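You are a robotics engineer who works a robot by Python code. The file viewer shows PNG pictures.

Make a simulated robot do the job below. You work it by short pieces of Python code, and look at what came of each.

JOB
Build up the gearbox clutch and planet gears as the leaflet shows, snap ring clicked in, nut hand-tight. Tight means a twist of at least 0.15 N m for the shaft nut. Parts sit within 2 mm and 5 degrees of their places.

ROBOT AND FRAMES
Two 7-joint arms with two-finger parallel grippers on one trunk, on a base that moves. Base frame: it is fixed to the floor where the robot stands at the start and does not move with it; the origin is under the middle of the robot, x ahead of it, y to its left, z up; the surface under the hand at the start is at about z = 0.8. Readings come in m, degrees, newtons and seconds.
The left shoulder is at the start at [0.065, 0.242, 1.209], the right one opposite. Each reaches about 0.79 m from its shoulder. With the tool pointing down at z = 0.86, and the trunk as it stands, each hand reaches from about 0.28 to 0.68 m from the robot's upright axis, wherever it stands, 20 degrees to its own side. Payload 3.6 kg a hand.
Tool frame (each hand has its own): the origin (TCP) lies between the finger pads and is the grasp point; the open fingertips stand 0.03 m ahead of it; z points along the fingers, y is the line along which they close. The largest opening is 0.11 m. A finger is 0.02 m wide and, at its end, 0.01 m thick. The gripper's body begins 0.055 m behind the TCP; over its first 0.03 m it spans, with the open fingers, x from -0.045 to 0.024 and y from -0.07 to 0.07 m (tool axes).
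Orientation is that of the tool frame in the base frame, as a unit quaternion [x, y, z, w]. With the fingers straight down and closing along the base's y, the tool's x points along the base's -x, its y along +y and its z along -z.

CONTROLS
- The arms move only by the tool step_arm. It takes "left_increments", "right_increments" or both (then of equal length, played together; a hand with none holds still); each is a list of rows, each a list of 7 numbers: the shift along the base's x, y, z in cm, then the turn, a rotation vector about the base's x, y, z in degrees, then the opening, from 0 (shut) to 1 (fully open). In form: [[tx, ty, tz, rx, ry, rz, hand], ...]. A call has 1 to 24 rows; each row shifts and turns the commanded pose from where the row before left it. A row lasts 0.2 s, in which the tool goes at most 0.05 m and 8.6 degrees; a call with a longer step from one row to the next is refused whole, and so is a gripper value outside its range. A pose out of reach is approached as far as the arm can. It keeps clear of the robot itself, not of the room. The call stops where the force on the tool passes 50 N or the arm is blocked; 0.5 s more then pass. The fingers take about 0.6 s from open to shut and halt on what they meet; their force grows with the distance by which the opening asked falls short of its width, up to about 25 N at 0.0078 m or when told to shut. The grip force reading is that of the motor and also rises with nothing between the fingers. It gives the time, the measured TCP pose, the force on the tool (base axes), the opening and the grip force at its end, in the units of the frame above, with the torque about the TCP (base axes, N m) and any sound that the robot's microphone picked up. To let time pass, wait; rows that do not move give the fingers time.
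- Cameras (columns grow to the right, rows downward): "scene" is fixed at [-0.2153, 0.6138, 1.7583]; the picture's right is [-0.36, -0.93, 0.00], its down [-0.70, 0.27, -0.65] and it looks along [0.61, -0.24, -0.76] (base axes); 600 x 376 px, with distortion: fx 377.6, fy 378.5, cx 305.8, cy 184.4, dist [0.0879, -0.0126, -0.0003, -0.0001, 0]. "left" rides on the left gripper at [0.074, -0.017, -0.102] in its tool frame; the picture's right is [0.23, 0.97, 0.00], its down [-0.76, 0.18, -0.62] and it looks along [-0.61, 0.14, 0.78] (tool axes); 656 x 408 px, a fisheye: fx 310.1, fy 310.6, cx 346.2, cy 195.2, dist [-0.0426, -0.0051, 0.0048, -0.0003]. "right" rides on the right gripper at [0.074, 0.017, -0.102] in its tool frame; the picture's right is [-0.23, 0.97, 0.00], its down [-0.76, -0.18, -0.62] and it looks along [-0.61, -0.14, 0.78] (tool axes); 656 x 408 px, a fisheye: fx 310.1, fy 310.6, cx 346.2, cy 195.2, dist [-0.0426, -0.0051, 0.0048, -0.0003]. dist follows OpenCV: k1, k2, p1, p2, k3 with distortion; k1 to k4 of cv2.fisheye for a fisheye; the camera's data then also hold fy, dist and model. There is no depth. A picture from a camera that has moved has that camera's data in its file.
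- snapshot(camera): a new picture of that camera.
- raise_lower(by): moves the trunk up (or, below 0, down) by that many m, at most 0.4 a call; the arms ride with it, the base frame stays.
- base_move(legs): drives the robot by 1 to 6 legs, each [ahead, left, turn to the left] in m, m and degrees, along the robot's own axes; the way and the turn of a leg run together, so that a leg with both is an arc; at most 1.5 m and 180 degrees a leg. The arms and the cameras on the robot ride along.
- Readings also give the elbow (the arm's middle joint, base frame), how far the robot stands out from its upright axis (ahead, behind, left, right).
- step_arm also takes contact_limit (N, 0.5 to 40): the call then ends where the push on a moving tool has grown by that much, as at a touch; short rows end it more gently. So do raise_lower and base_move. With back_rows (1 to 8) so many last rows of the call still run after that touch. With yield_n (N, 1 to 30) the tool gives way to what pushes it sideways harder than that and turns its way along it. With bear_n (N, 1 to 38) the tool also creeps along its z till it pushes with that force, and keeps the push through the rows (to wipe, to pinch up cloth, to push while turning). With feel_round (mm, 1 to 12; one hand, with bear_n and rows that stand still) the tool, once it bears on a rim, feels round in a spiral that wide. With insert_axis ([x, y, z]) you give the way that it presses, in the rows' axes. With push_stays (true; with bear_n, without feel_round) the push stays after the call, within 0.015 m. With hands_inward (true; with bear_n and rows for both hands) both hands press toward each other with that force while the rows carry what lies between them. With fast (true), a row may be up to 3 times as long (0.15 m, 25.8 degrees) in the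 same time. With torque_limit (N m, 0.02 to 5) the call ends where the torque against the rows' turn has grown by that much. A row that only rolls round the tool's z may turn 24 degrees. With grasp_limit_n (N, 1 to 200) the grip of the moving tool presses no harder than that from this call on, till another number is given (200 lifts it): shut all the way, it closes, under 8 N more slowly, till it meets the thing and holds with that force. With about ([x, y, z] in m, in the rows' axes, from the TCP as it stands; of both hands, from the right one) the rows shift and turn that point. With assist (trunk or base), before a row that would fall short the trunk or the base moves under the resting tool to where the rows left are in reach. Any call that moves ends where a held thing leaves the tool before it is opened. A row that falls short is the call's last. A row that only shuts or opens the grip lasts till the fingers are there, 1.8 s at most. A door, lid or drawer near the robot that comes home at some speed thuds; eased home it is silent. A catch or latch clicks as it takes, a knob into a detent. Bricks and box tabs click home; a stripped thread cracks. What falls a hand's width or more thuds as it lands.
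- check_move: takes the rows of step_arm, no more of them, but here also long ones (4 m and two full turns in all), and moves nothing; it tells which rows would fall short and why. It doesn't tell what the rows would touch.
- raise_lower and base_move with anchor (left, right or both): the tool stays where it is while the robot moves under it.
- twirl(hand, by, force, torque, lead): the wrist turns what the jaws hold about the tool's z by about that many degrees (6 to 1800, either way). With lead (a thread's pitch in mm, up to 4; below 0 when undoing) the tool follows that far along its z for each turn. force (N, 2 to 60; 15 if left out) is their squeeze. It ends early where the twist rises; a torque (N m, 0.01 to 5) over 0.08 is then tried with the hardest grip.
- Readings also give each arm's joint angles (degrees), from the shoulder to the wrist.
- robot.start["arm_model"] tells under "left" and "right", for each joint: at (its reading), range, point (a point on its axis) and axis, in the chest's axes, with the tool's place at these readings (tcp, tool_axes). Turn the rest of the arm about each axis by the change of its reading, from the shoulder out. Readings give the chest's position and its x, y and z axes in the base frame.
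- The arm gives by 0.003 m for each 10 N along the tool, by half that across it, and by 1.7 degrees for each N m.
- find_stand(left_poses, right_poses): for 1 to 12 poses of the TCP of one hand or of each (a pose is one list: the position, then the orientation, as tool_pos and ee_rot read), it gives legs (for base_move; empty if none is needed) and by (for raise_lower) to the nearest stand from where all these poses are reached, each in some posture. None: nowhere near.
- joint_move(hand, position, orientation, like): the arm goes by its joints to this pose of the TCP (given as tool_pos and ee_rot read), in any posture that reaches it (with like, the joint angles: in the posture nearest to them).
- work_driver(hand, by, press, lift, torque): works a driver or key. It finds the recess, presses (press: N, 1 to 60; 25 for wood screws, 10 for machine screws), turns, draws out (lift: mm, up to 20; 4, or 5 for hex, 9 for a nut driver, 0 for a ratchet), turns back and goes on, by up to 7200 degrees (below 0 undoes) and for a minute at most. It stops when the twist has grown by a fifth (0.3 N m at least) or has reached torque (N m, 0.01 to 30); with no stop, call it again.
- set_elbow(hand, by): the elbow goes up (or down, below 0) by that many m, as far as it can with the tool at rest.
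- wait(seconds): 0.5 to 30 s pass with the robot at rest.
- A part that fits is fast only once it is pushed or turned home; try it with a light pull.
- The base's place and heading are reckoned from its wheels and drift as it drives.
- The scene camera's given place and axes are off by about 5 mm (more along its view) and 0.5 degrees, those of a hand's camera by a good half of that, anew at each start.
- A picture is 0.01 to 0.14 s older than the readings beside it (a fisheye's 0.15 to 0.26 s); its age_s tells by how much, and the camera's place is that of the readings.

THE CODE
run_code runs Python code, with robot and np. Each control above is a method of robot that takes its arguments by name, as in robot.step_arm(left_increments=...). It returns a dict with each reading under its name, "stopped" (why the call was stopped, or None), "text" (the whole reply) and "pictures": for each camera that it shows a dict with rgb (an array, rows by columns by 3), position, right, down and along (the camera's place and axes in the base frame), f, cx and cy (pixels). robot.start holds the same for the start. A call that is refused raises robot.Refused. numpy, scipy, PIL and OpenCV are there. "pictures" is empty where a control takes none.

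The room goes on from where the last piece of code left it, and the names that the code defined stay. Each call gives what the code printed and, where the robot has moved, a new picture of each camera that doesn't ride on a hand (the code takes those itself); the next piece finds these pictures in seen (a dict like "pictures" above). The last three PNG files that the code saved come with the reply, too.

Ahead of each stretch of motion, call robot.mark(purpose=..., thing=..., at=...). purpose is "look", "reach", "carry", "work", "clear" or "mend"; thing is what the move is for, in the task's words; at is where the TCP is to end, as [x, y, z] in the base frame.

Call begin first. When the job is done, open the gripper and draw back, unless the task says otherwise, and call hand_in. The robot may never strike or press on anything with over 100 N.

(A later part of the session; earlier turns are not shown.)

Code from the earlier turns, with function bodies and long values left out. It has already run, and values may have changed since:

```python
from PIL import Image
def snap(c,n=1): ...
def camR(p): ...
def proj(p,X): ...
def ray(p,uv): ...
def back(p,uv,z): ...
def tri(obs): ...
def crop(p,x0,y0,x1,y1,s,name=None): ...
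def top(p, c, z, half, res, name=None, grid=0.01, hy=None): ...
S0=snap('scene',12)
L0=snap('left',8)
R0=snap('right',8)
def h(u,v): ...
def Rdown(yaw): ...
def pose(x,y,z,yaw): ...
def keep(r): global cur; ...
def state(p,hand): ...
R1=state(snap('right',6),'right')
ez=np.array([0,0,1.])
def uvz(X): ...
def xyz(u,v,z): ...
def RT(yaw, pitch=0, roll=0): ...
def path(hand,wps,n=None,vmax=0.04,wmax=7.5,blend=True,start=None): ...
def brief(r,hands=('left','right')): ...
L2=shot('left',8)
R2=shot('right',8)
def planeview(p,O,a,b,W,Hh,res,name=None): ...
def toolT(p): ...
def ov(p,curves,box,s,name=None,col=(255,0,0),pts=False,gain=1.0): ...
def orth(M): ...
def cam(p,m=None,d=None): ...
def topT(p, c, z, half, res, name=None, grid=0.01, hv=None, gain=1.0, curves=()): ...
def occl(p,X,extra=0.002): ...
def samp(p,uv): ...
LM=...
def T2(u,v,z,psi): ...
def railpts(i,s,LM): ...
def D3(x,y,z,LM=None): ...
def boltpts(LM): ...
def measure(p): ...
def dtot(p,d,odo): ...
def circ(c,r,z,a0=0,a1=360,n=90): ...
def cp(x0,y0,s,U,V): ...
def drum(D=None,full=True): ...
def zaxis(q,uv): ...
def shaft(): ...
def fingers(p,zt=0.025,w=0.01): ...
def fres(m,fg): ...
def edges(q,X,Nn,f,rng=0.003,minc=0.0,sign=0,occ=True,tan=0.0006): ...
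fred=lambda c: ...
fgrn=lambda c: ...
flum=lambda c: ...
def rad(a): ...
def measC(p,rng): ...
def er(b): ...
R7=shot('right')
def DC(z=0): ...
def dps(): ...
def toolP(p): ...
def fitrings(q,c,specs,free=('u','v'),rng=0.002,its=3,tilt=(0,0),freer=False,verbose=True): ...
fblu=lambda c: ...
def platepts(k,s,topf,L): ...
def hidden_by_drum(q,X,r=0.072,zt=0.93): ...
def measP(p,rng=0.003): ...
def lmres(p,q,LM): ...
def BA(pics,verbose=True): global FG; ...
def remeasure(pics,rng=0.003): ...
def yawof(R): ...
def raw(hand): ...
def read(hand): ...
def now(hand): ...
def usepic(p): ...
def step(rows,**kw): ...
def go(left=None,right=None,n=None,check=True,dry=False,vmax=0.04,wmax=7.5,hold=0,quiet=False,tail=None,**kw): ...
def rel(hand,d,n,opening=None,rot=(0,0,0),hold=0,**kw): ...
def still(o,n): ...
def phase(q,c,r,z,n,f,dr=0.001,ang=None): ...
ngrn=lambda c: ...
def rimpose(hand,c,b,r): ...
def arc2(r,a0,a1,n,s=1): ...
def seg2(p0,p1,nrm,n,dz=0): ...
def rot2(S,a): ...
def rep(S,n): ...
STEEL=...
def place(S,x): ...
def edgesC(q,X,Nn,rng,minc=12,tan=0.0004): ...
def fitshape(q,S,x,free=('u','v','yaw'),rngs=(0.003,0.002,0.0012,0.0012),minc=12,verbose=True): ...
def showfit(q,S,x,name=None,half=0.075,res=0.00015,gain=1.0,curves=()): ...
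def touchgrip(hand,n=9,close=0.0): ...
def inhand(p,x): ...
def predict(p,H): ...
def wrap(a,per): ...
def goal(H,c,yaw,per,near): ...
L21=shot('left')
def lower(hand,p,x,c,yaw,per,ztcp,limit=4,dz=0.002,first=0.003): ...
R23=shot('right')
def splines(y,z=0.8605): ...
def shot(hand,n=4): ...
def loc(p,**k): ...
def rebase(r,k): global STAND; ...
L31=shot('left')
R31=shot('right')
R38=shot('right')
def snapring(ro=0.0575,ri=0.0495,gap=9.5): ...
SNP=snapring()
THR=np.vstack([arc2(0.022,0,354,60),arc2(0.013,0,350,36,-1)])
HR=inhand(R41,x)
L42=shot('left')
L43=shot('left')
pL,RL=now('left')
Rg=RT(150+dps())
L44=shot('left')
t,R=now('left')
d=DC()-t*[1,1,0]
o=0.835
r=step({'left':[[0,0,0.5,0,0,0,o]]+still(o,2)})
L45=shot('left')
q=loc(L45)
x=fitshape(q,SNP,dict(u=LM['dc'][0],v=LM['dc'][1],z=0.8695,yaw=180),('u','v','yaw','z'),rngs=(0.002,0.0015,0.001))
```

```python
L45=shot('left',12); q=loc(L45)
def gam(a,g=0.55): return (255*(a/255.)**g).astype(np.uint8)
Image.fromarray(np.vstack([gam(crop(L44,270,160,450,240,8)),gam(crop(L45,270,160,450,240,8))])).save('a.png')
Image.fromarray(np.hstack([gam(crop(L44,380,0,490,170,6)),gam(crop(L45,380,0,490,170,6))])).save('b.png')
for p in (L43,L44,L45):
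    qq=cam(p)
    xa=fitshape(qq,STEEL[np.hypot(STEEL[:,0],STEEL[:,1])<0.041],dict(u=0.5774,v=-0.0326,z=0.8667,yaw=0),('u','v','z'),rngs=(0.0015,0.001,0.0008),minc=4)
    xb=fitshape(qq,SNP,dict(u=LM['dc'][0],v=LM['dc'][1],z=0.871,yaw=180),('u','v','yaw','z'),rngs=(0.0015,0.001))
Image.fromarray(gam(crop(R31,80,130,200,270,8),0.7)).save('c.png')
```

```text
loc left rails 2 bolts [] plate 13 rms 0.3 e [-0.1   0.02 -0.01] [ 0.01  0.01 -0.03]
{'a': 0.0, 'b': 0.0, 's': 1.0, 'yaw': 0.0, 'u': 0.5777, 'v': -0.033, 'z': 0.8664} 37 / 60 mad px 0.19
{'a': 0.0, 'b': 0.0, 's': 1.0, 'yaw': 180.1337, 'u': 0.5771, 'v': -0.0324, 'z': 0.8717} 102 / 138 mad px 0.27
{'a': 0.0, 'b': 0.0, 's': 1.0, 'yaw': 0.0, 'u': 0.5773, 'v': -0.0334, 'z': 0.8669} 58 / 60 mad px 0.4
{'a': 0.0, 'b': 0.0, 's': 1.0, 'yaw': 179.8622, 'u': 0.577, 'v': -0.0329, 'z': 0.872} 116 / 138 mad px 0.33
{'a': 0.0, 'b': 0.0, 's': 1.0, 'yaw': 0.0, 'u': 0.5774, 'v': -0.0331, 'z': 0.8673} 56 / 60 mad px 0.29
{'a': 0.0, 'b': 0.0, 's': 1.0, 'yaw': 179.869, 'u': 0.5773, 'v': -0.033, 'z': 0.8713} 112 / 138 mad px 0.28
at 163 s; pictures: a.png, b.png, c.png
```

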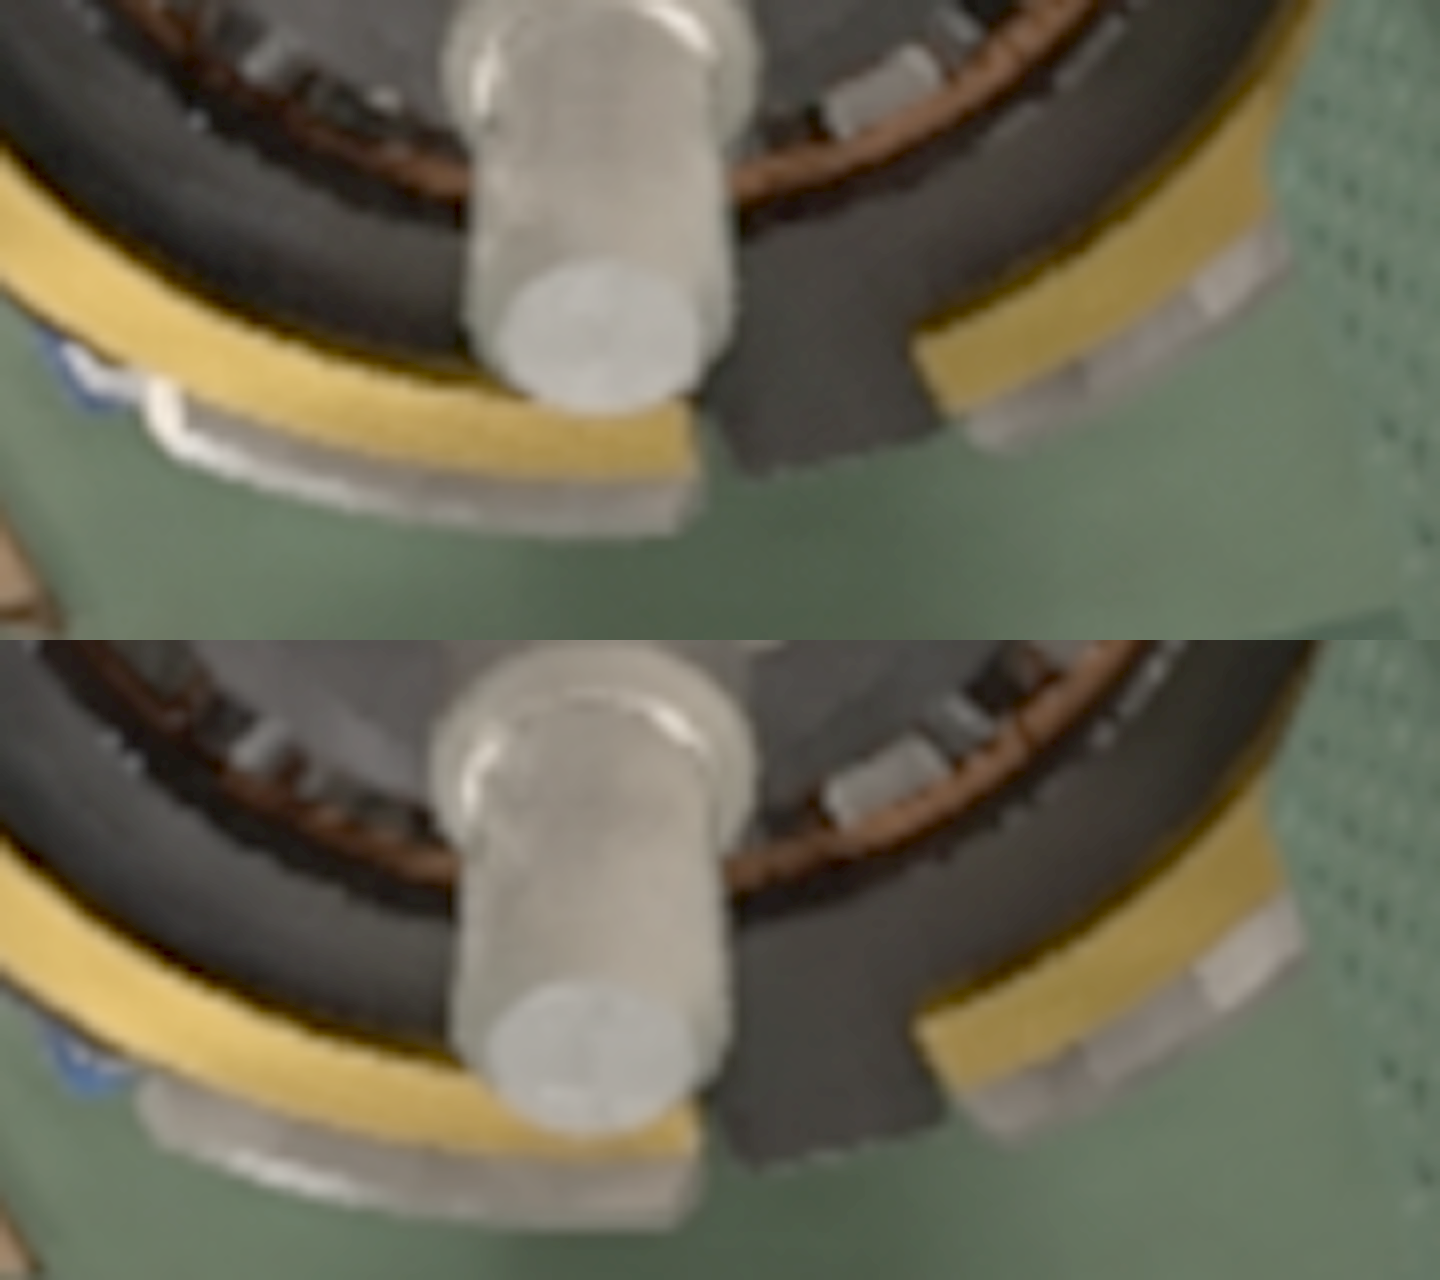

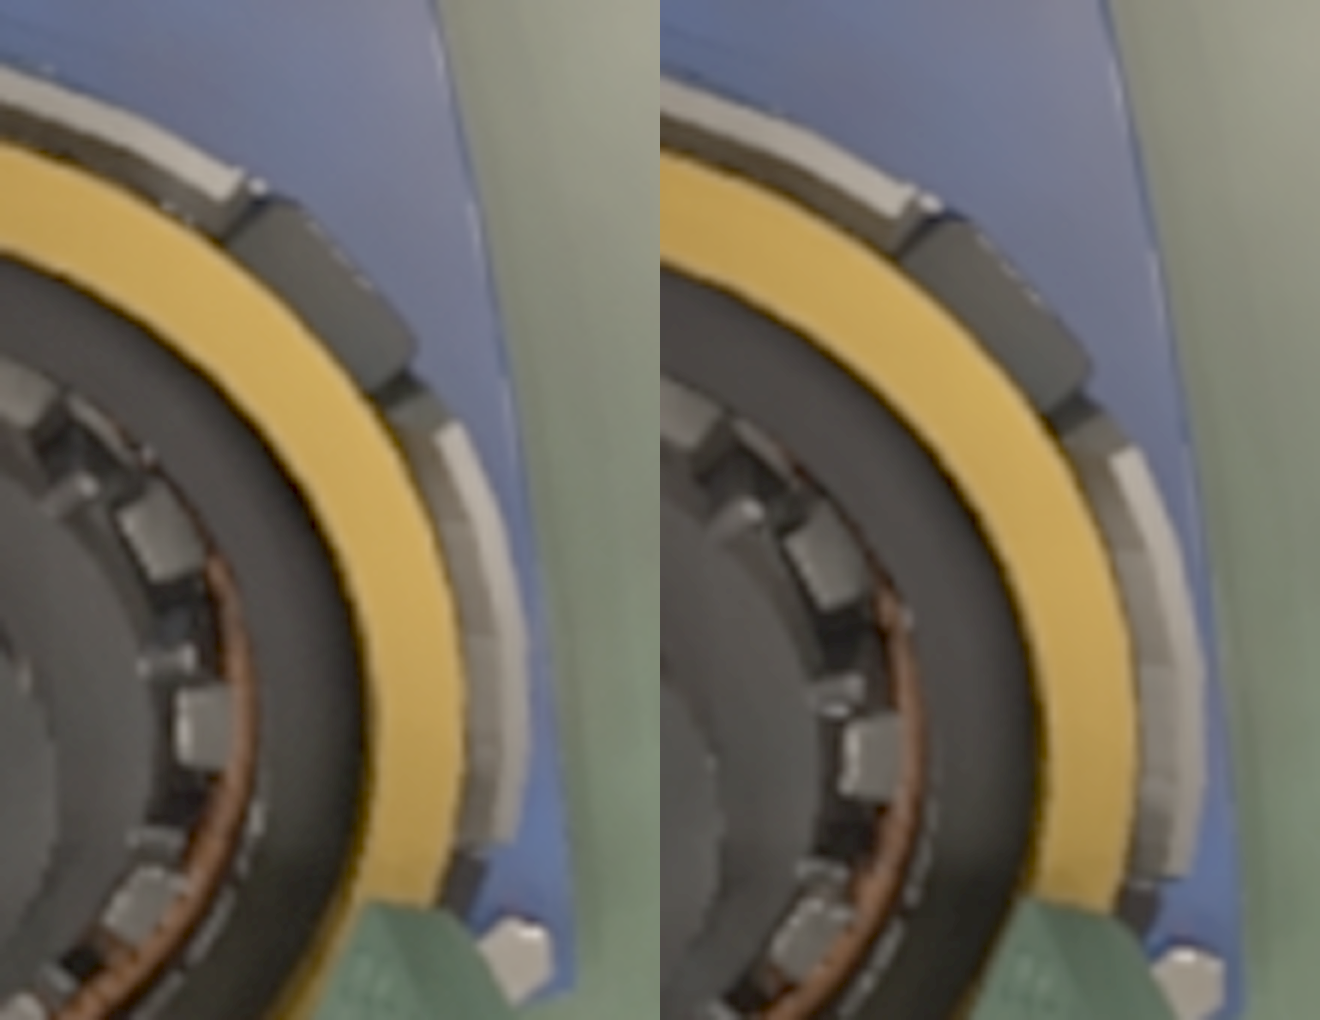

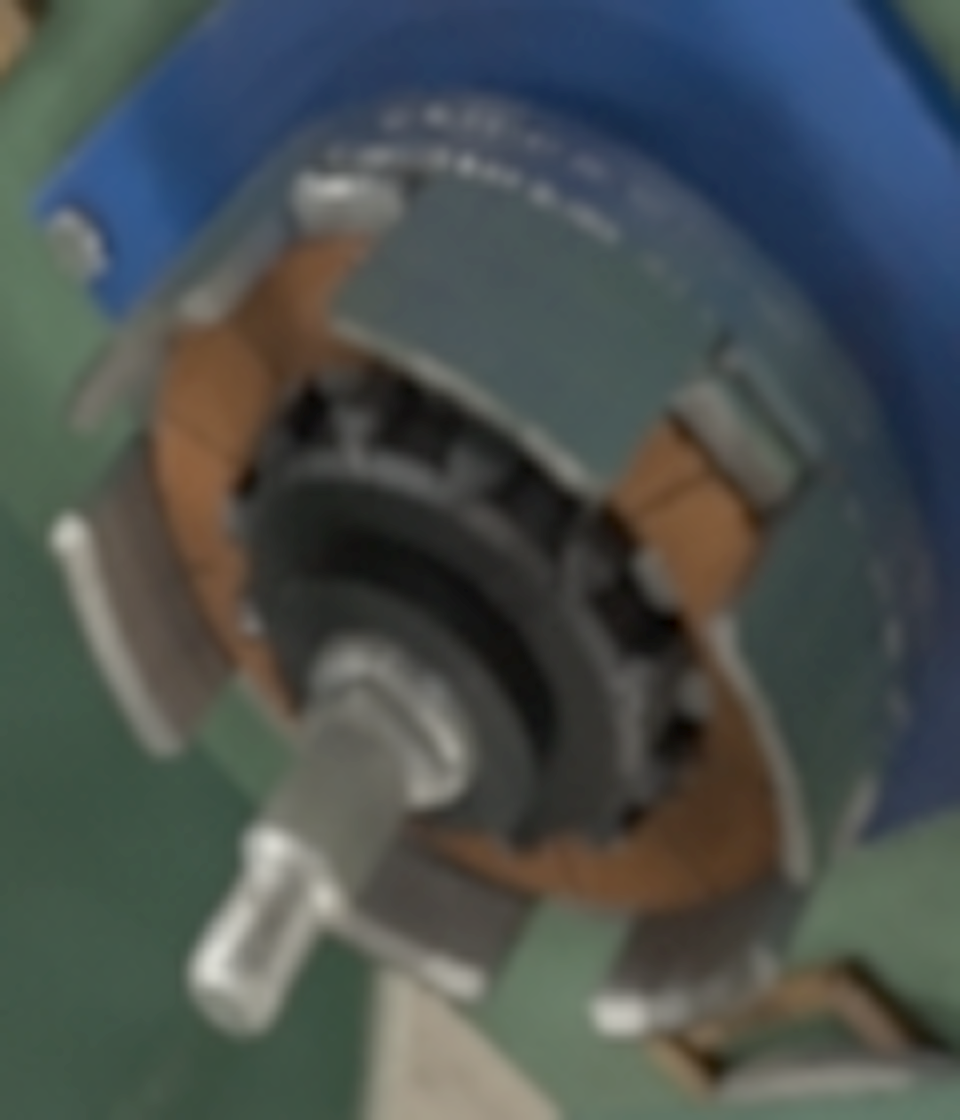

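```python
usepic(L45); t,R=now('left'); print(uvz(t))
robot.mark(purpose='work',thing='snap ring (light pull)',at=list(DC(0.897)))
D=t[2]-0.8950; d=DC()-t*[1,1,0]
r=step({'left':[list(np.r_[d*100,0,0,0,0.65])]+[[0,0,-D*50,0,0,0,0.65]]*2+still(0.65,1)+still(0.735,3)}); brief(r,['left'])
r=step({'left':[[0,0,0.06,0,0,0,0.735]]*2+still(0.735,3)}); brief(r,['left'])
L46=shot('left'); q=loc(L46)
xb=fitshape(q,SNP,dict(u=LM['dc'][0],v=LM['dc'][1],z=0.871,yaw=180),('u','v','yaw','z'),rngs=(0.0015,0.001))
crop(L46,170,20,520,260,4,'a.png');
```

```text
[ 0.57716311 -0.03274803  0.90320017]
t=165.0 stopped=None
 left: uvz=[ 0.578  -0.0329  0.8933] yaw=149.7 zax=[-0.002 -0.004 -1.   ] F=[0.6, 2.1, 0.3] T=[-0.02, 0.01, 0.05] gap=0.0792 gf=0.1 q=[110.7, -20.9, -77.1, 85.8, 136.0, -128.6, -82.3] elb=[0.507 0.24  1.023]
left joints allow a turn about the tool's z of: [100.0, -290.0]
t=166.1 stopped=None
 left: uvz=[ 0.578  -0.0329  0.8933] yaw=149.7 zax=[-0.002 -0.004 -1.   ] F=[3.0, -0.4, -3.3] T=[0.02, -0.01, 0.04] gap=0.0792 gf=0.1 q=[110.7, -20.9, -77.1, 85.9, 136.0, -128.5, -82.2] elb=[0.507 0.24  1.023]
left joints allow a turn about the tool's z of: [100.0, -300.0]
loc left rails 1 bolts [] plate 11 rms 0.28 e [ 0.04 -0.05 -0.46] [ 0.03  0.   -0.04]
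{'a': 0.0, 'b': 0.0, 's': 1.0, 'yaw': 179.9612, 'u': 0.577, 'v': -0.033, 'z': 0.8715} 93 / 138 mad px 0.26
at 166 s; pictures: scene, a.png
```

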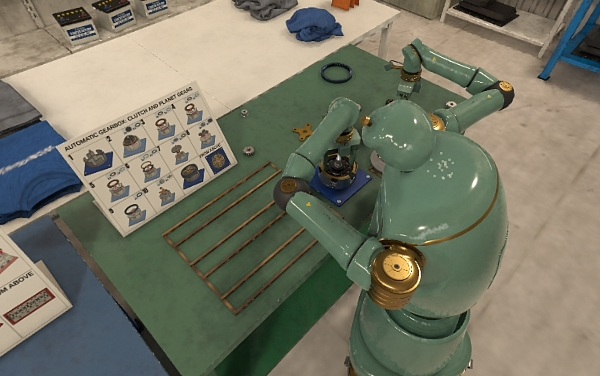

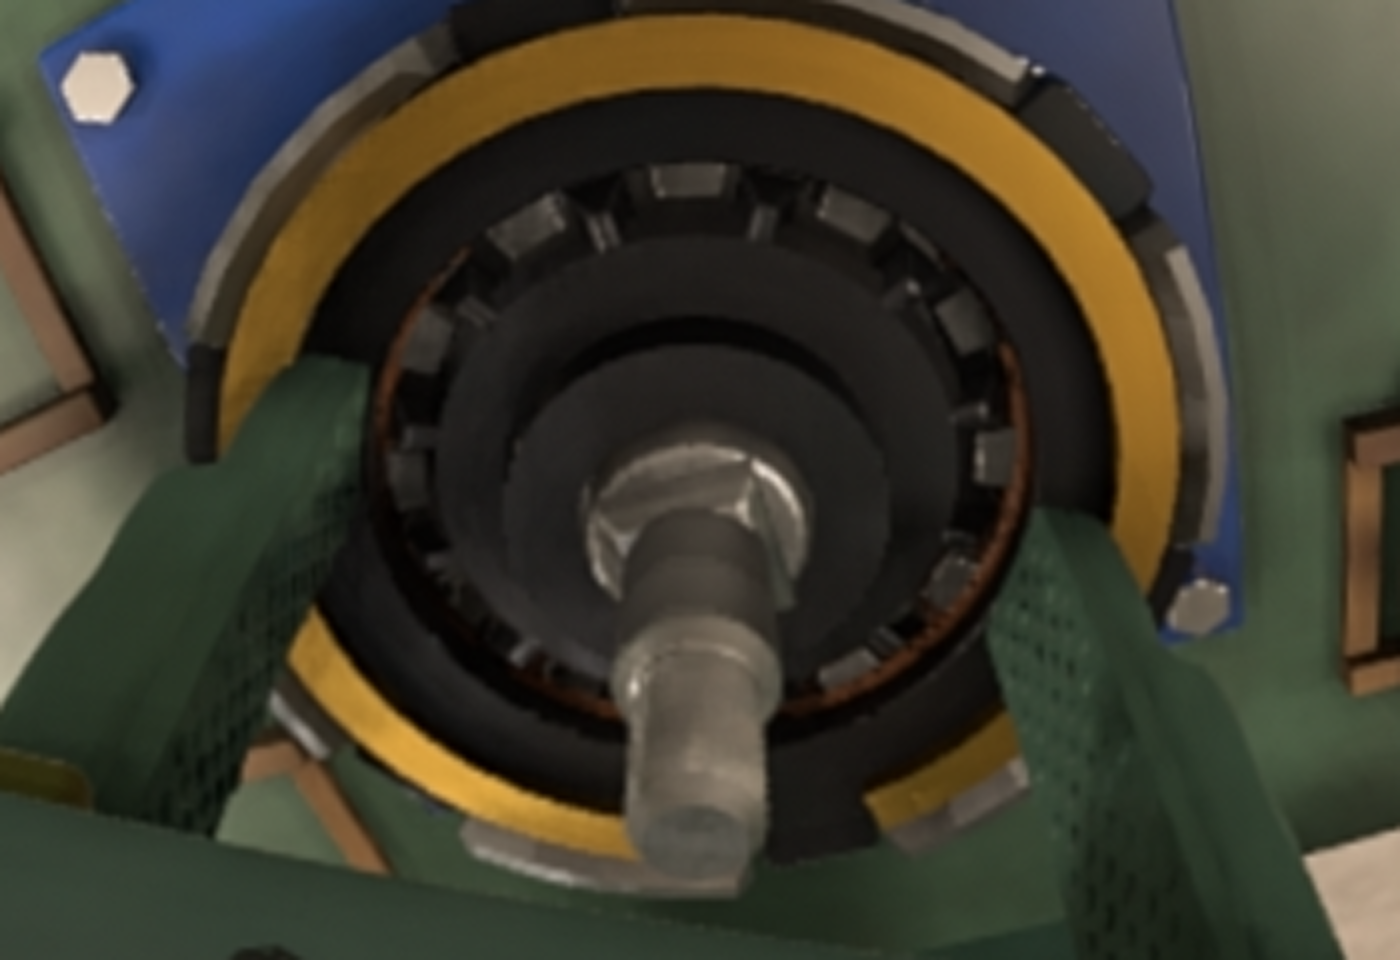

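```python
usepic(L46); pL,RL=now('left'); pR,RR=now('right')
Rg=RT(-150); g=DC()-Rg.apply(HR['c'])*[1,1,0]
wl=[(pL+0.004*ez,RL,0.65),(pL+0.07*ez,RL,0.65),(xyz(0.60,0.12,0.97),RT(-180),0.6),(xyz(0.55,0.36,0.965),RT(-125),0.55)]
wr=[(xyz(0.65,-0.30,0.95),RT(-156)),(xyz(0.65,-0.15,0.968),Rg),(g+0.968*ez,Rg)]
go(left=wl,right=wr,tail={'right':still(0,1)+[[0,0,-1.7,0,0,0,0]]*4},dry=True)
CC=[0.4985,-0.2275]
for p in (R0,R2,L0):
    xx,rr=fitrings(cam(p),[*CC,0.817],[(0.069,0,fgrn,1,0.03)],('u','v'),rng=0.005,its=4,freer=True)
topT(cam(R2),CC,0.817,0.08,0.00016,'a.png'); Image.fromarray(gam(crop(R38,50,150,190,290,8),0.8)).save('b.png'); topT(cam(R0),CC,0.817,0.08,0.00016,'c.png');
```

```text
20 every row is in reach
{'u': 0.4945, 'v': -0.2216, 'z': 0.817, 'a': 0.0, 'b': 0.0} [0.0703] [0] mad px 0.0
{'u': 0.4939, 'v': -0.2207, 'z': 0.817, 'a': 0.0, 'b': 0.0} [0.0706] [9] mad px 0.07
{'u': 0.4937, 'v': -0.2154, 'z': 0.817, 'a': 0.0, 'b': 0.0} [0.0689] [0] mad px 0.0
at 166 s; pictures: scene, a.png, b.png, c.png
```

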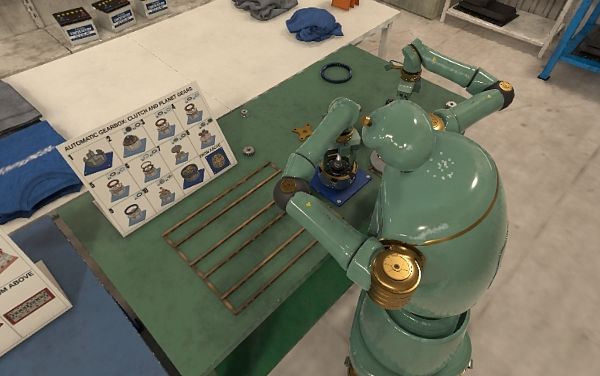

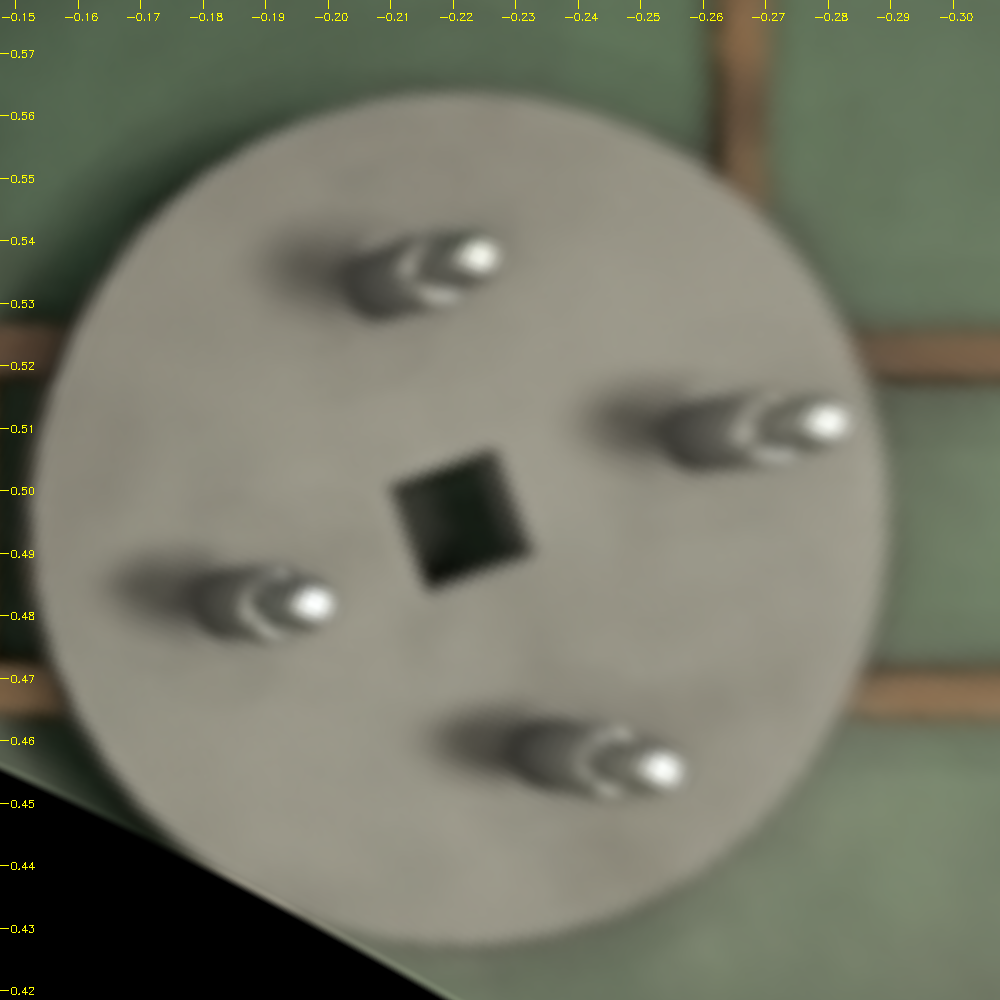

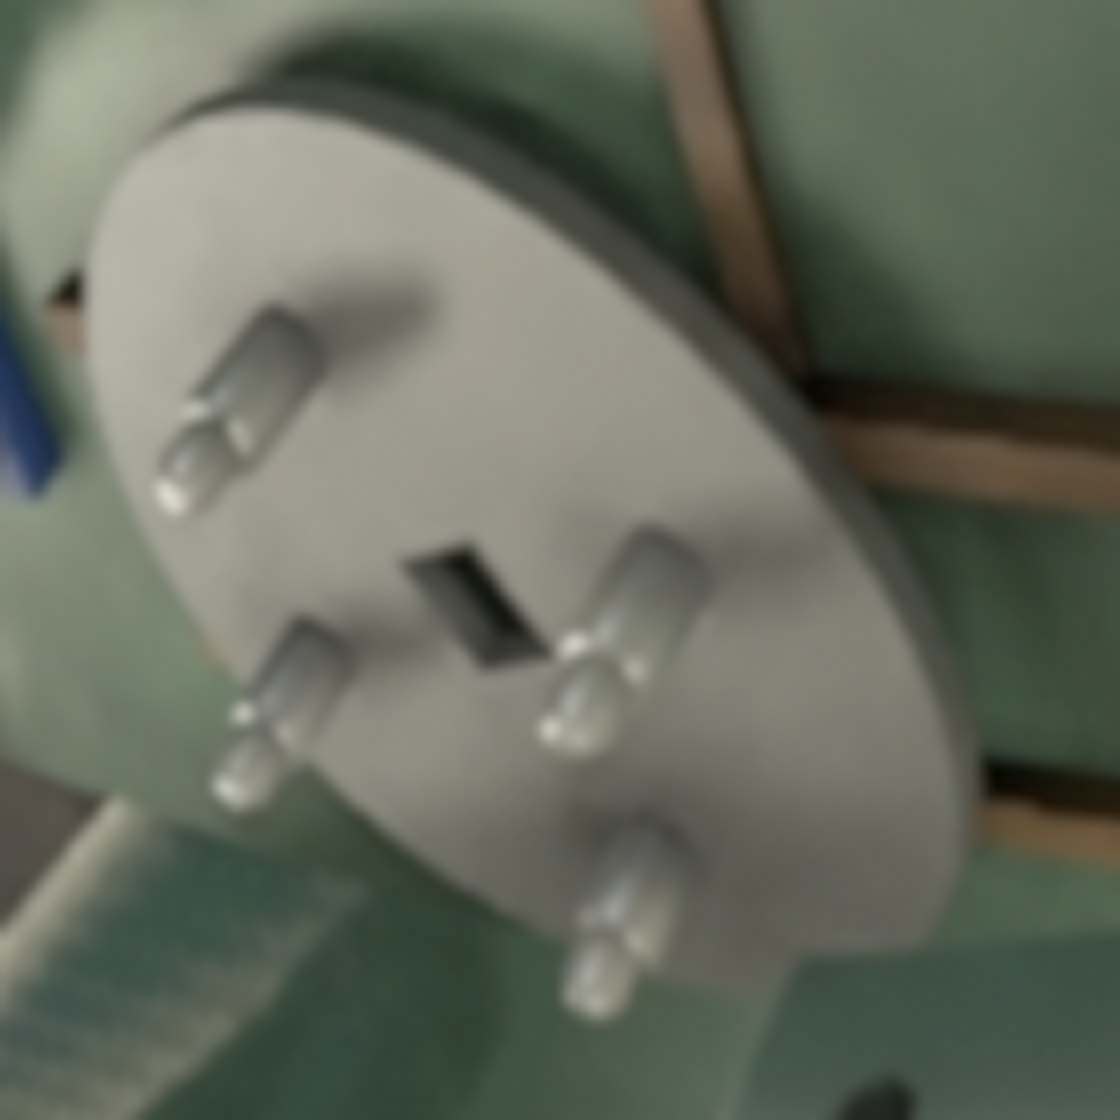

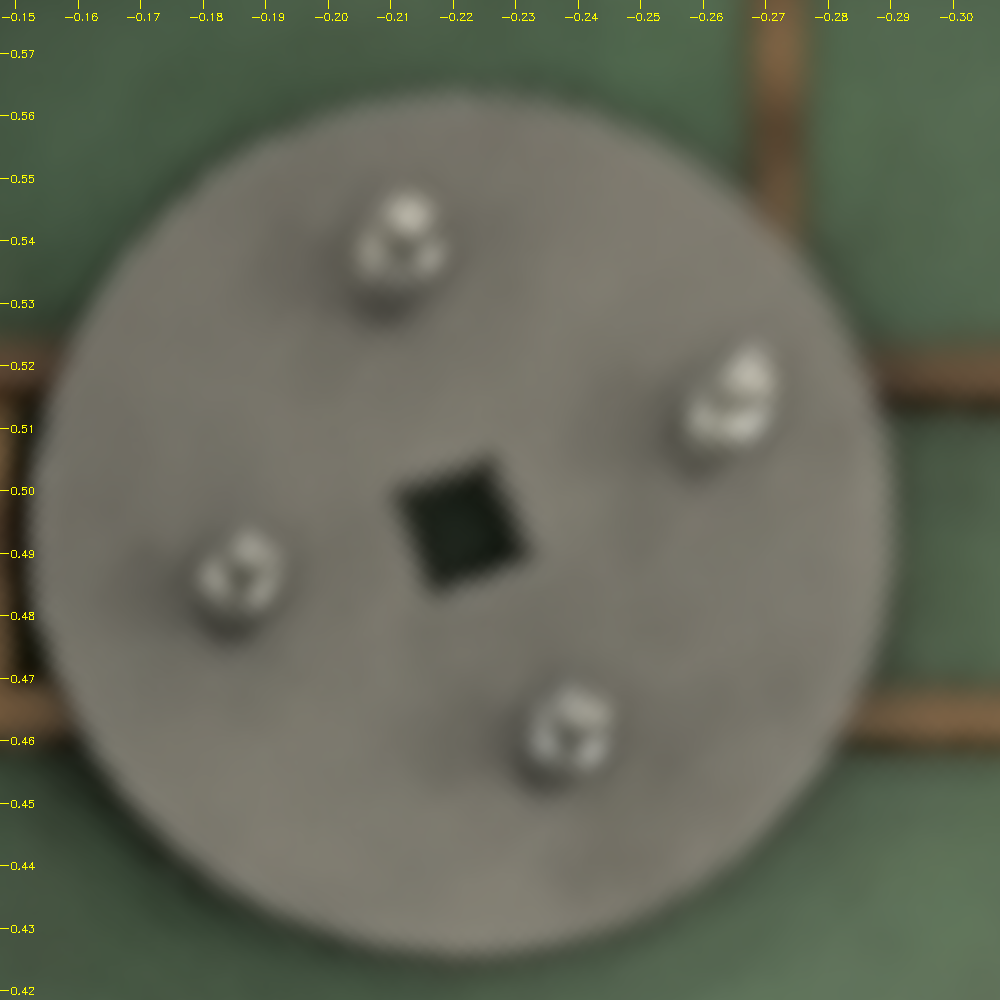

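```python
robot.mark(purpose='clear',thing='snap ring',at=list(xyz(0.55,0.36,0.965)))
r=step({'left':still(0.65,2)})
pL,RL=now('left')
wl=[(pL+0.07*ez,RL,0.65),(xyz(0.60,0.12,0.97),RT(-180),0.6),(xyz(0.55,0.36,0.965),RT(-125),0.55)]
robot.mark(purpose='carry',thing='thrust washer',at=list(g+0.901*ez))
r=go(left=wl,right=wr,tail={'right':still(0,1)+[[0,0,-1.25,0,0,0,0]]*4},hold=2)
R47=shot('right'); q=loc(R47,loose=2); x=fitshape(q,THR,predict(R47,HR),('u','v','a','b')); print(predict(R47,HR))
ov(q,shaft(),(200,0,520,240),4,'a.png',gain=1.3);
```

```text
t=172.0 stopped=None
 left: uvz=[0.55   0.3607 0.9657] yaw=-125.0 zax=[-0.002  0.001 -1.   ] F=[0.4, 0.5, -0.9] T=[0.0, 0.01, 0.01] gap=0.0606 gf=0.0 q=[130.8, 44.5, -89.7, 108.6, 152.4, -123.6, -41.1] elb=[0.318 0.526 1.102]
 right: uvz=[ 0.5773 -0.0338  0.9158] yaw=-150.3 zax=[-0.002 -0.004 -1.   ] F=[0.3, 0.7, 0.0] T=[0.0, -0.02, 0.02] gap=0.0421 gf=24.8 q=[106.1, 45.7, -61.9, 141.0, -123.6, 137.9, 40.3] elb=[ 0.699 -0.276  1.009]
left joints allow a turn about the tool's z of: [150.0, -250.0]
right joints allow a turn about the tool's z of: [150.0, -220.0]
loc right rails 35 bolts [] plate 18 rms 0.32 e [ 0.32  0.03 -0.94] [ 0.11 -0.01 -0.45]
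{'a': -0.0167, 'b': -0.0195, 's': 1.0, 'yaw': 9.3228, 'u': 0.5775, 'v': -0.0327, 'z': 0.8922} 69 / 96 mad px 0.27
{'u': np.float64(0.5772999902587671), 'v': np.float64(-0.032769741828633576), 'z': np.float64(0.8921623549185808), 'yaw': np.float64(9.322824699753795)}
at 172 s; pictures: scene, a.png
```

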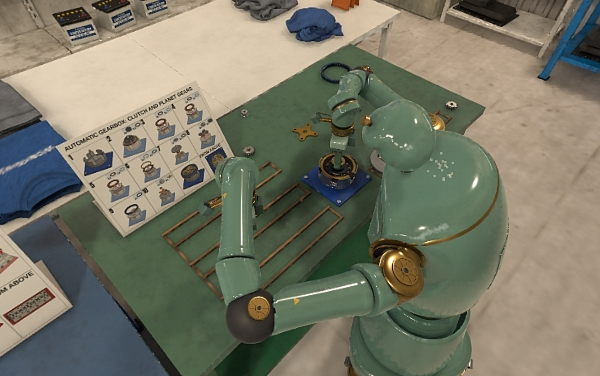

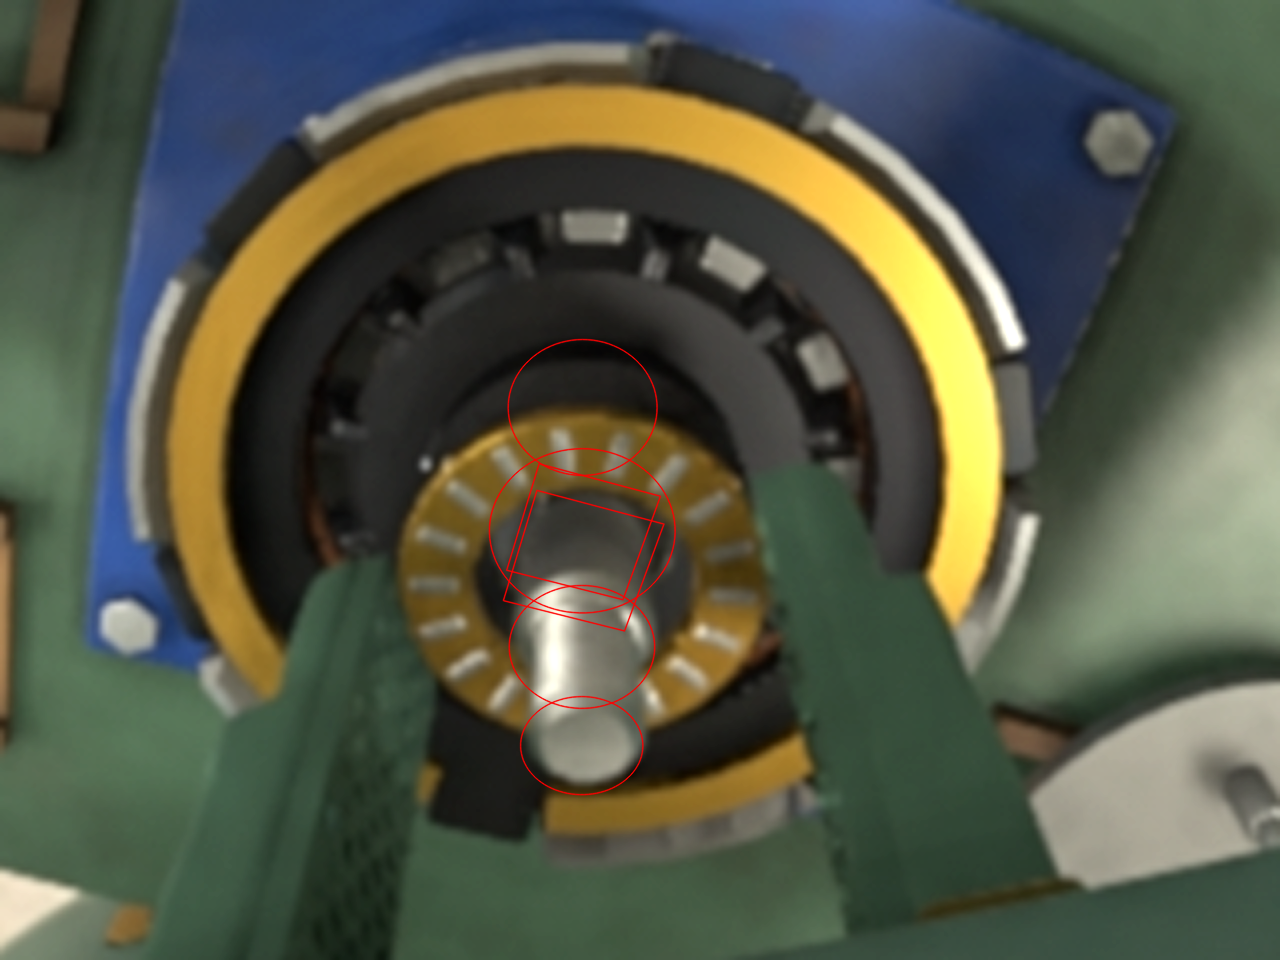

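```python
x['yaw']=0
r=lower('right',R47,x,LM['dc'],0,360,0.897,limit=2.5,dz=0.0015)
z=now('right')[0][2]; assert z<0.9025
robot.mark(purpose='clear',thing='thrust washer',at=list(DC(0.965)))
r=step({'right':still(0.5,2)+[[0,0,1.0,0,0,0,0.55]]+[[0,0,1.8,0,0,0,0.7]]*3+still(0.7,2)}); brief(r,['right'])
R48=shot('right'); q=loc(R48); usepic(R48)
x=fitshape(q,THR,dict(u=LM['dc'][0],v=LM['dc'][1],z=0.8762),('u','v','z'),rngs=(0.002,0.001,0.001))
xb=fitshape(q,SNP,dict(u=LM['dc'][0],v=LM['dc'][1],z=0.871,yaw=180),('u','v','yaw','z'),rngs=(0.0015,0.001))
ov(q,[],(220,0,480,180),5,'a.png',gain=1.3);
```

```text
corr [-0.64  0.02  0.  ] 0.0
t=174.9 stopped=stopped in row 12 (right hand): the force on the tool changed by as much as was asked; the commanded pose now lies on the row's line, as far along as the tool got
 right: uvz=[ 0.5774 -0.0342  0.9024] yaw=-150.3 zax=[-0.002 -0.004 -1.   ] F=[0.8, -0.1, 0.6] T=[0.01, -0.02, -0.01] gap=0.0421 gf=25.3 q=[103.9, 46.2, -63.3, 142.2, -125.5, 136.2, 41.2] elb=[ 0.697 -0.281  1.001]
right joints allow a turn about the tool's z of: [150.0, -220.0]
stopped in row 12 (right hand): the force on the tool changed by as much as was asked; the commanded pose now lies on the row's line, as far along as the tool got
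t=176.9 stopped=None
 right: uvz=[ 0.5773 -0.0319  0.9652] yaw=-150.3 zax=[-0.004 -0.004 -1.   ] F=[-0.1, 0.2, 0.5] T=[-0.02, -0.01, 0.02] gap=0.0766 gf=0.1 q=[114.0, 44.1, -59.4, 136.3, -117.8, 142.4, 37.3] elb=[ 0.697 -0.272  1.044]
right joints allow a turn about the tool's z of: [140.0, -210.0]
loc right rails 31 bolts [1, 2, 3] plate 22 rms 0.6 e [-0.49  1.18 -0.71] [ 0.06  0.14 -0.07]
{'a': 0.0, 'b': 0.0, 's': 1.0, 'yaw': 0.0, 'u': 0.5781, 'v': -0.0323, 'z': 0.8768} 86 / 96 mad px 0.28
{'a': 0.0, 'b': 0.0, 's': 1.0, 'yaw': 179.7701, 'u': 0.5776, 'v': -0.033, 'z': 0.8707} 135 / 138 mad px 0.11
at 177 s; pictures: scene, a.png
```

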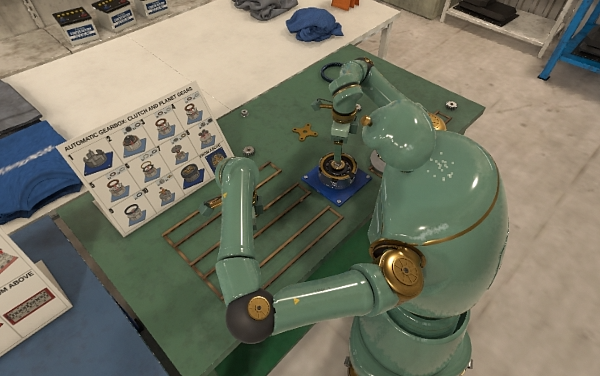

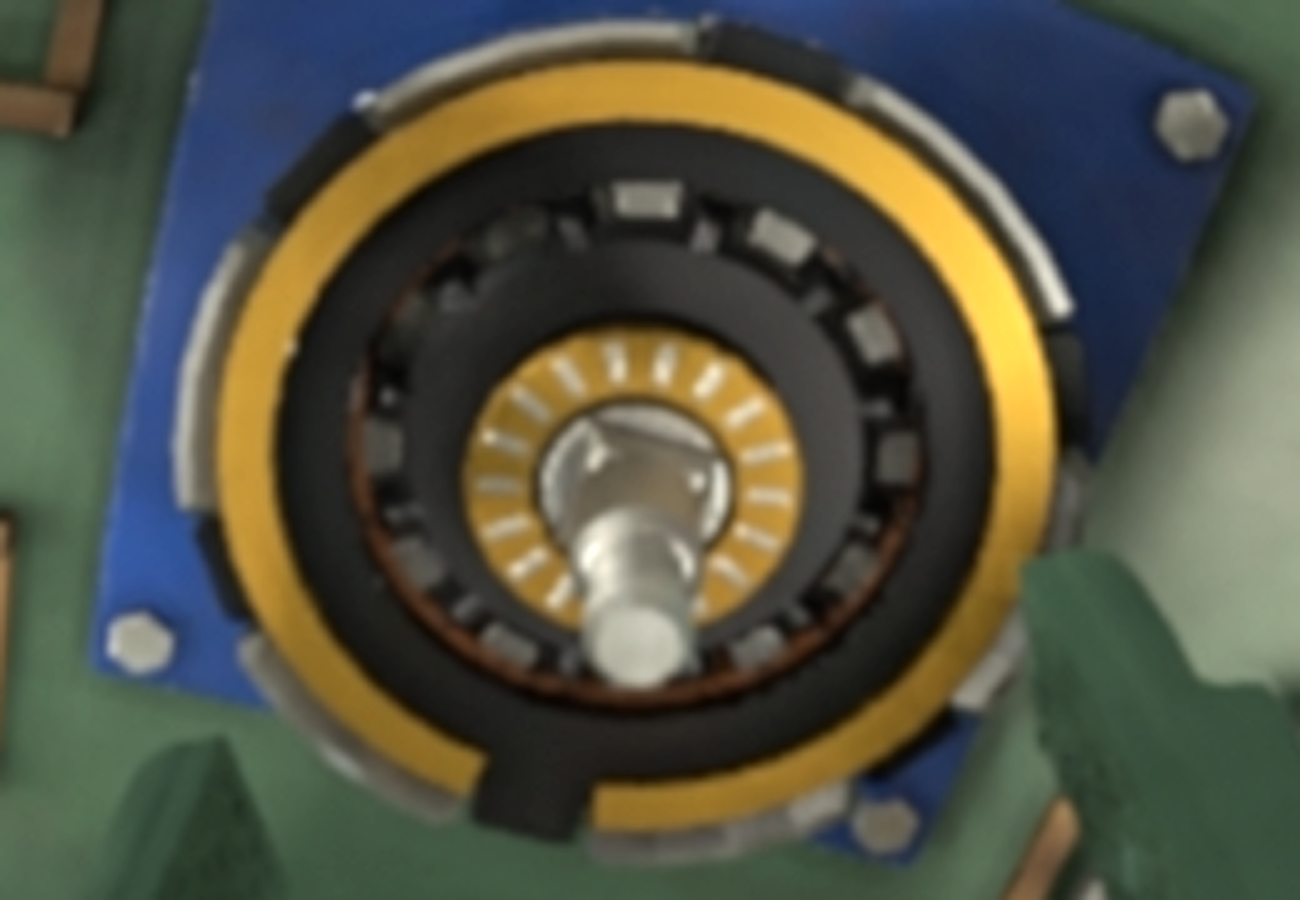

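```python
CC=[0.495,-0.2215]
robot.mark(purpose='reach',thing='planet carrier',at=list(xyz(*CC,0.846)))
r=keep(robot.base_move(legs=[[0,0,-40]])); rebase(r,3)
r=keep(robot.wait(seconds=0.5))
L49=shot('left');R49=shot('right')
ql=loc(L49,loose=3,rng=0.006); qr=loc(R49,loose=3,rng=0.006)
crop(L49,0,0,656,408,2,'a.png');crop(R49,0,0,656,408,2,'b.png');
```

```text
t=179.1 stopped=None
 left: uvz=[0.7115 0.025  0.9663] yaw=-164.8 zax=[-0.002  0.002 -1.   ] F=[0.2, -0.3, -0.2] T=[0.0, -0.01, -0.01] gap=0.0606 gf=0.0 q=[130.9, 44.5, -89.7, 108.5, 152.4, -123.7, -41.1] elb=[0.637 0.301 1.098]
 right: uvz=[ 0.4799 -0.2943  0.9652] yaw=170.0 zax=[-0.004 -0.001 -1.   ] F=[0.2, -1.4, -0.6] T=[0.0, 0.01, 0.05] gap=0.0766 gf=0.0 q=[114.0, 44.1, -59.4, 136.4, -117.9, 142.4, 37.4] elb=[ 0.421 -0.553  1.045]
[0.1673, 0.045, 10.0] [ 0.1705 -0.0308  0.    ] [0.588, 0.328, 0.502, 0.515]
loc left rails 23 bolts [0] plate 11 rms 0.4 e [ 0.57 -0.8   0.29] [-0.17 -0.06 -0.33]
loc right rails 13 bolts [1, 2] plate 35 rms 0.36 e [-1.08 -1.98  0.69] [ 0.21  0.22 -0.42]
at 180 s; pictures: scene, a.png, b.png
```

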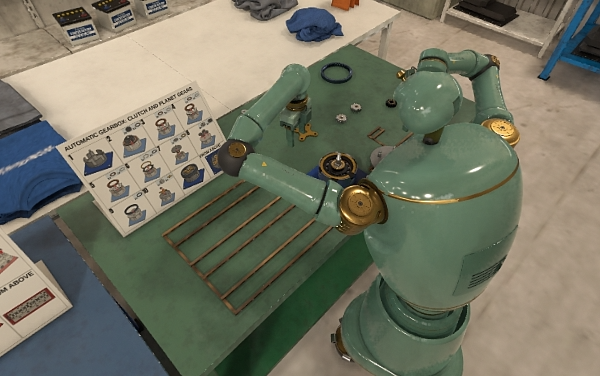

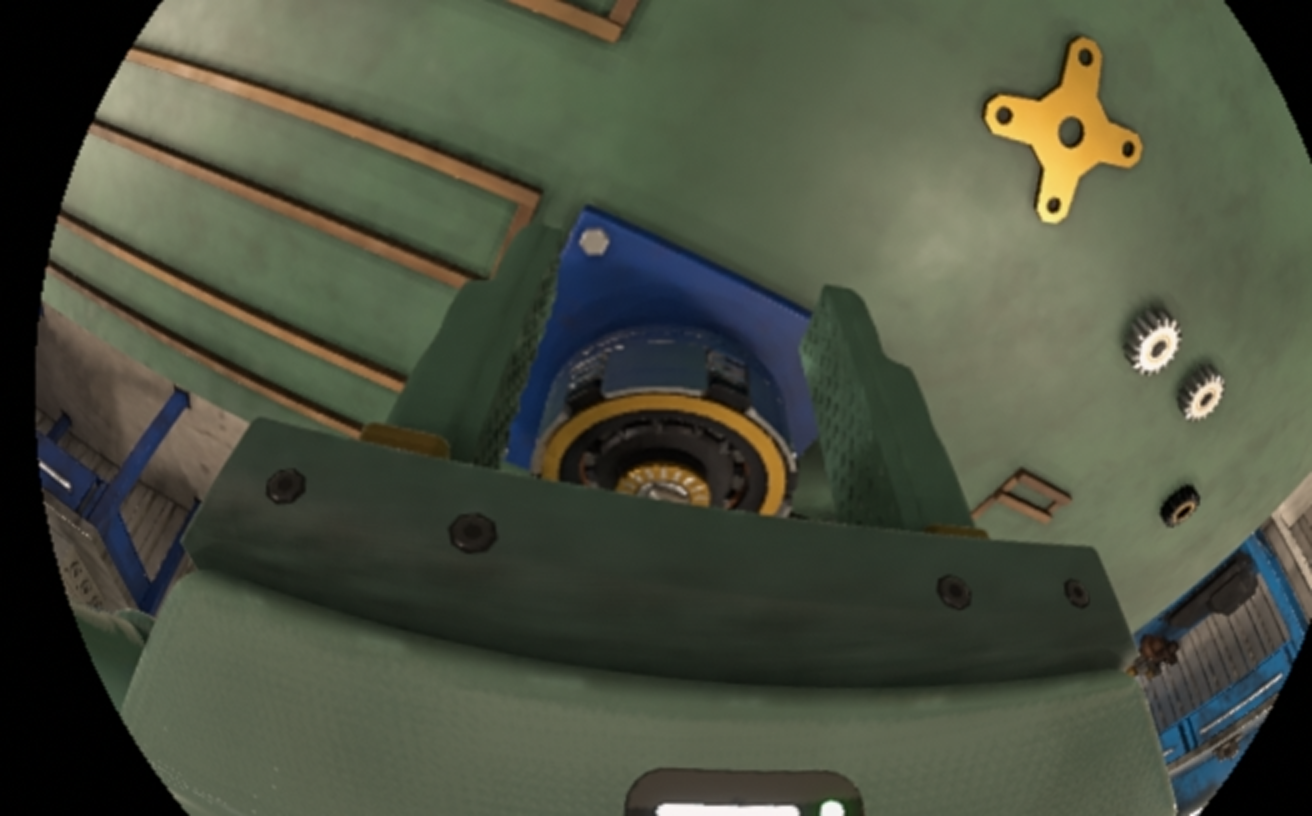

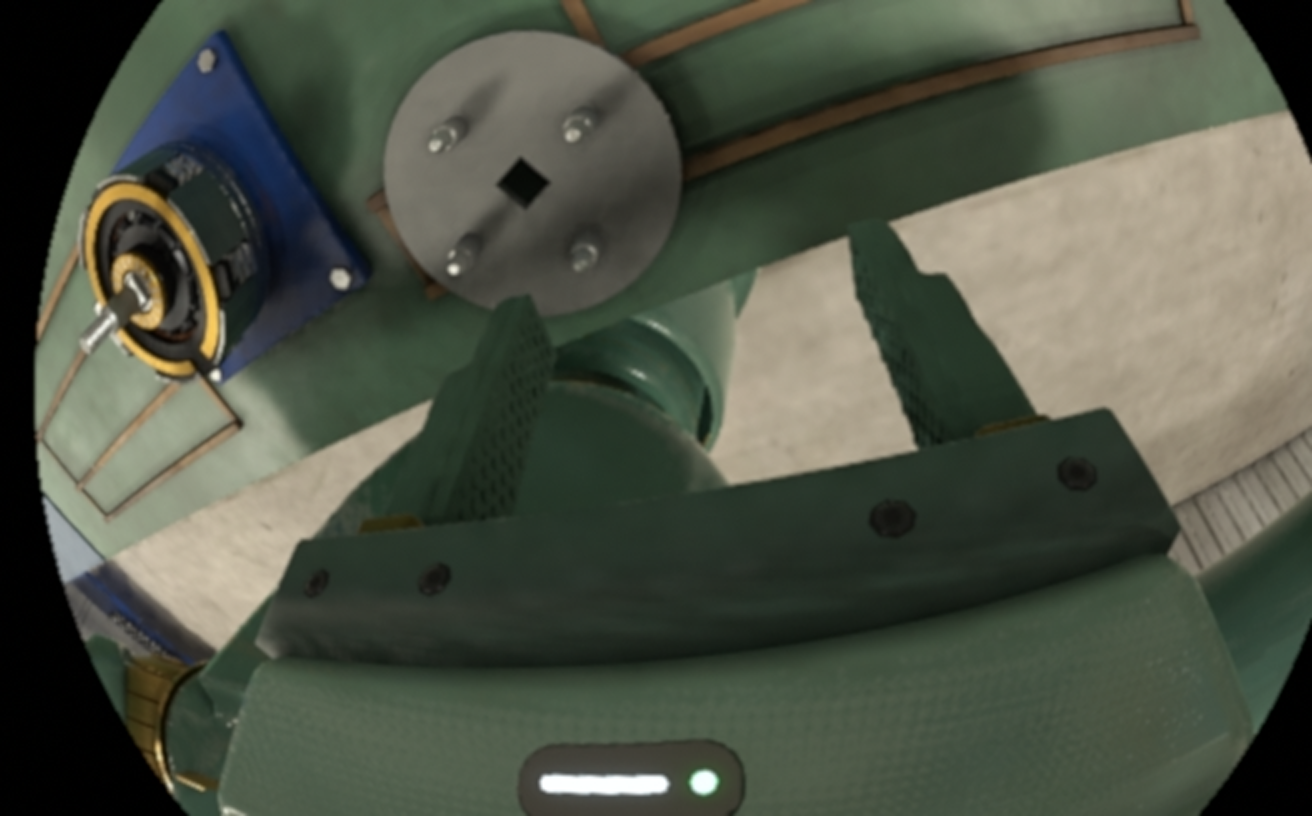

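```python
qr=loc(R49,loose=2); ql=loc(L49,loose=2); usepic(R49); usepic(L49)
def sq2(hs,n=5): return rep(seg2((hs,-hs*0.8),(hs,hs*0.8),(-1,0),n),4)
CAR=np.vstack([arc2(0.0685,0,356,90),sq2(0.009)])
xc=fitshape(qr,CAR,dict(u=CC[0],v=CC[1],z=0.817,yaw=20),('u','v','yaw','s'))
def pins(x,z,r,R=0.04): return [circ([x['u']+R*np.cos(np.radians(x['yaw']+90*k)),x['v']+R*np.sin(np.radians(x['yaw']+90*k))],r,z,n=30) for k in range(4)]
showfit(qr,CAR,xc,'a.png',half=0.08,curves=pins(xc,0.817,0.006)+pins(xc,0.833,0.006)+pins(xc,0.845,0.003))
X,e=tri([(cam(L21),h(1141,361)),(cam(L31),h(1189,388)),(cam(R1),h(933,340))]); print('leaf corner',uvz(X).round(4),np.round(e,4))
X,e=tri([(cam(L2),h(277,300)),(S0,h(393,163))]); print('leaf top',uvz(X).round(4),np.round(e,4))
P1=[0.878,0.096]
Image.fromarray(np.hstack([topT(cam(p),P1,0.819,0.06,0.00025) for p in (R1,L21,L31)])).save('b.png')
topT(cam(R23),[0.68,-0.487],0.819,0.035,0.0001,'c.png');topT(cam(R7),[0.495,-0.652],0.819,0.035,0.0001,'c.png');
```

```text
loc right rails 13 bolts [1, 2] plate 29 rms 0.38 e [-1.12 -1.36  0.6 ] [ 0.11  0.19 -0.45]
loc left rails 23 bolts [0] plate 10 rms 0.45 e [ 0.51 -0.61  0.07] [-0.16 -0.07 -0.28]
{'a': 0.0, 'b': 0.0, 's': 1.0056, 'yaw': 19.0694, 'u': 0.4961, 'v': -0.2227, 'z': 0.817} 102 / 110 mad px 0.2
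leaf corner [0.8717 0.1544 0.808 ] [0.0011 0.0007 0.0007]
leaf top [1.1066 0.0877 1.0012] [0.0047 0.0047]
at 180 s; pictures: a.png, b.png, c.png
```

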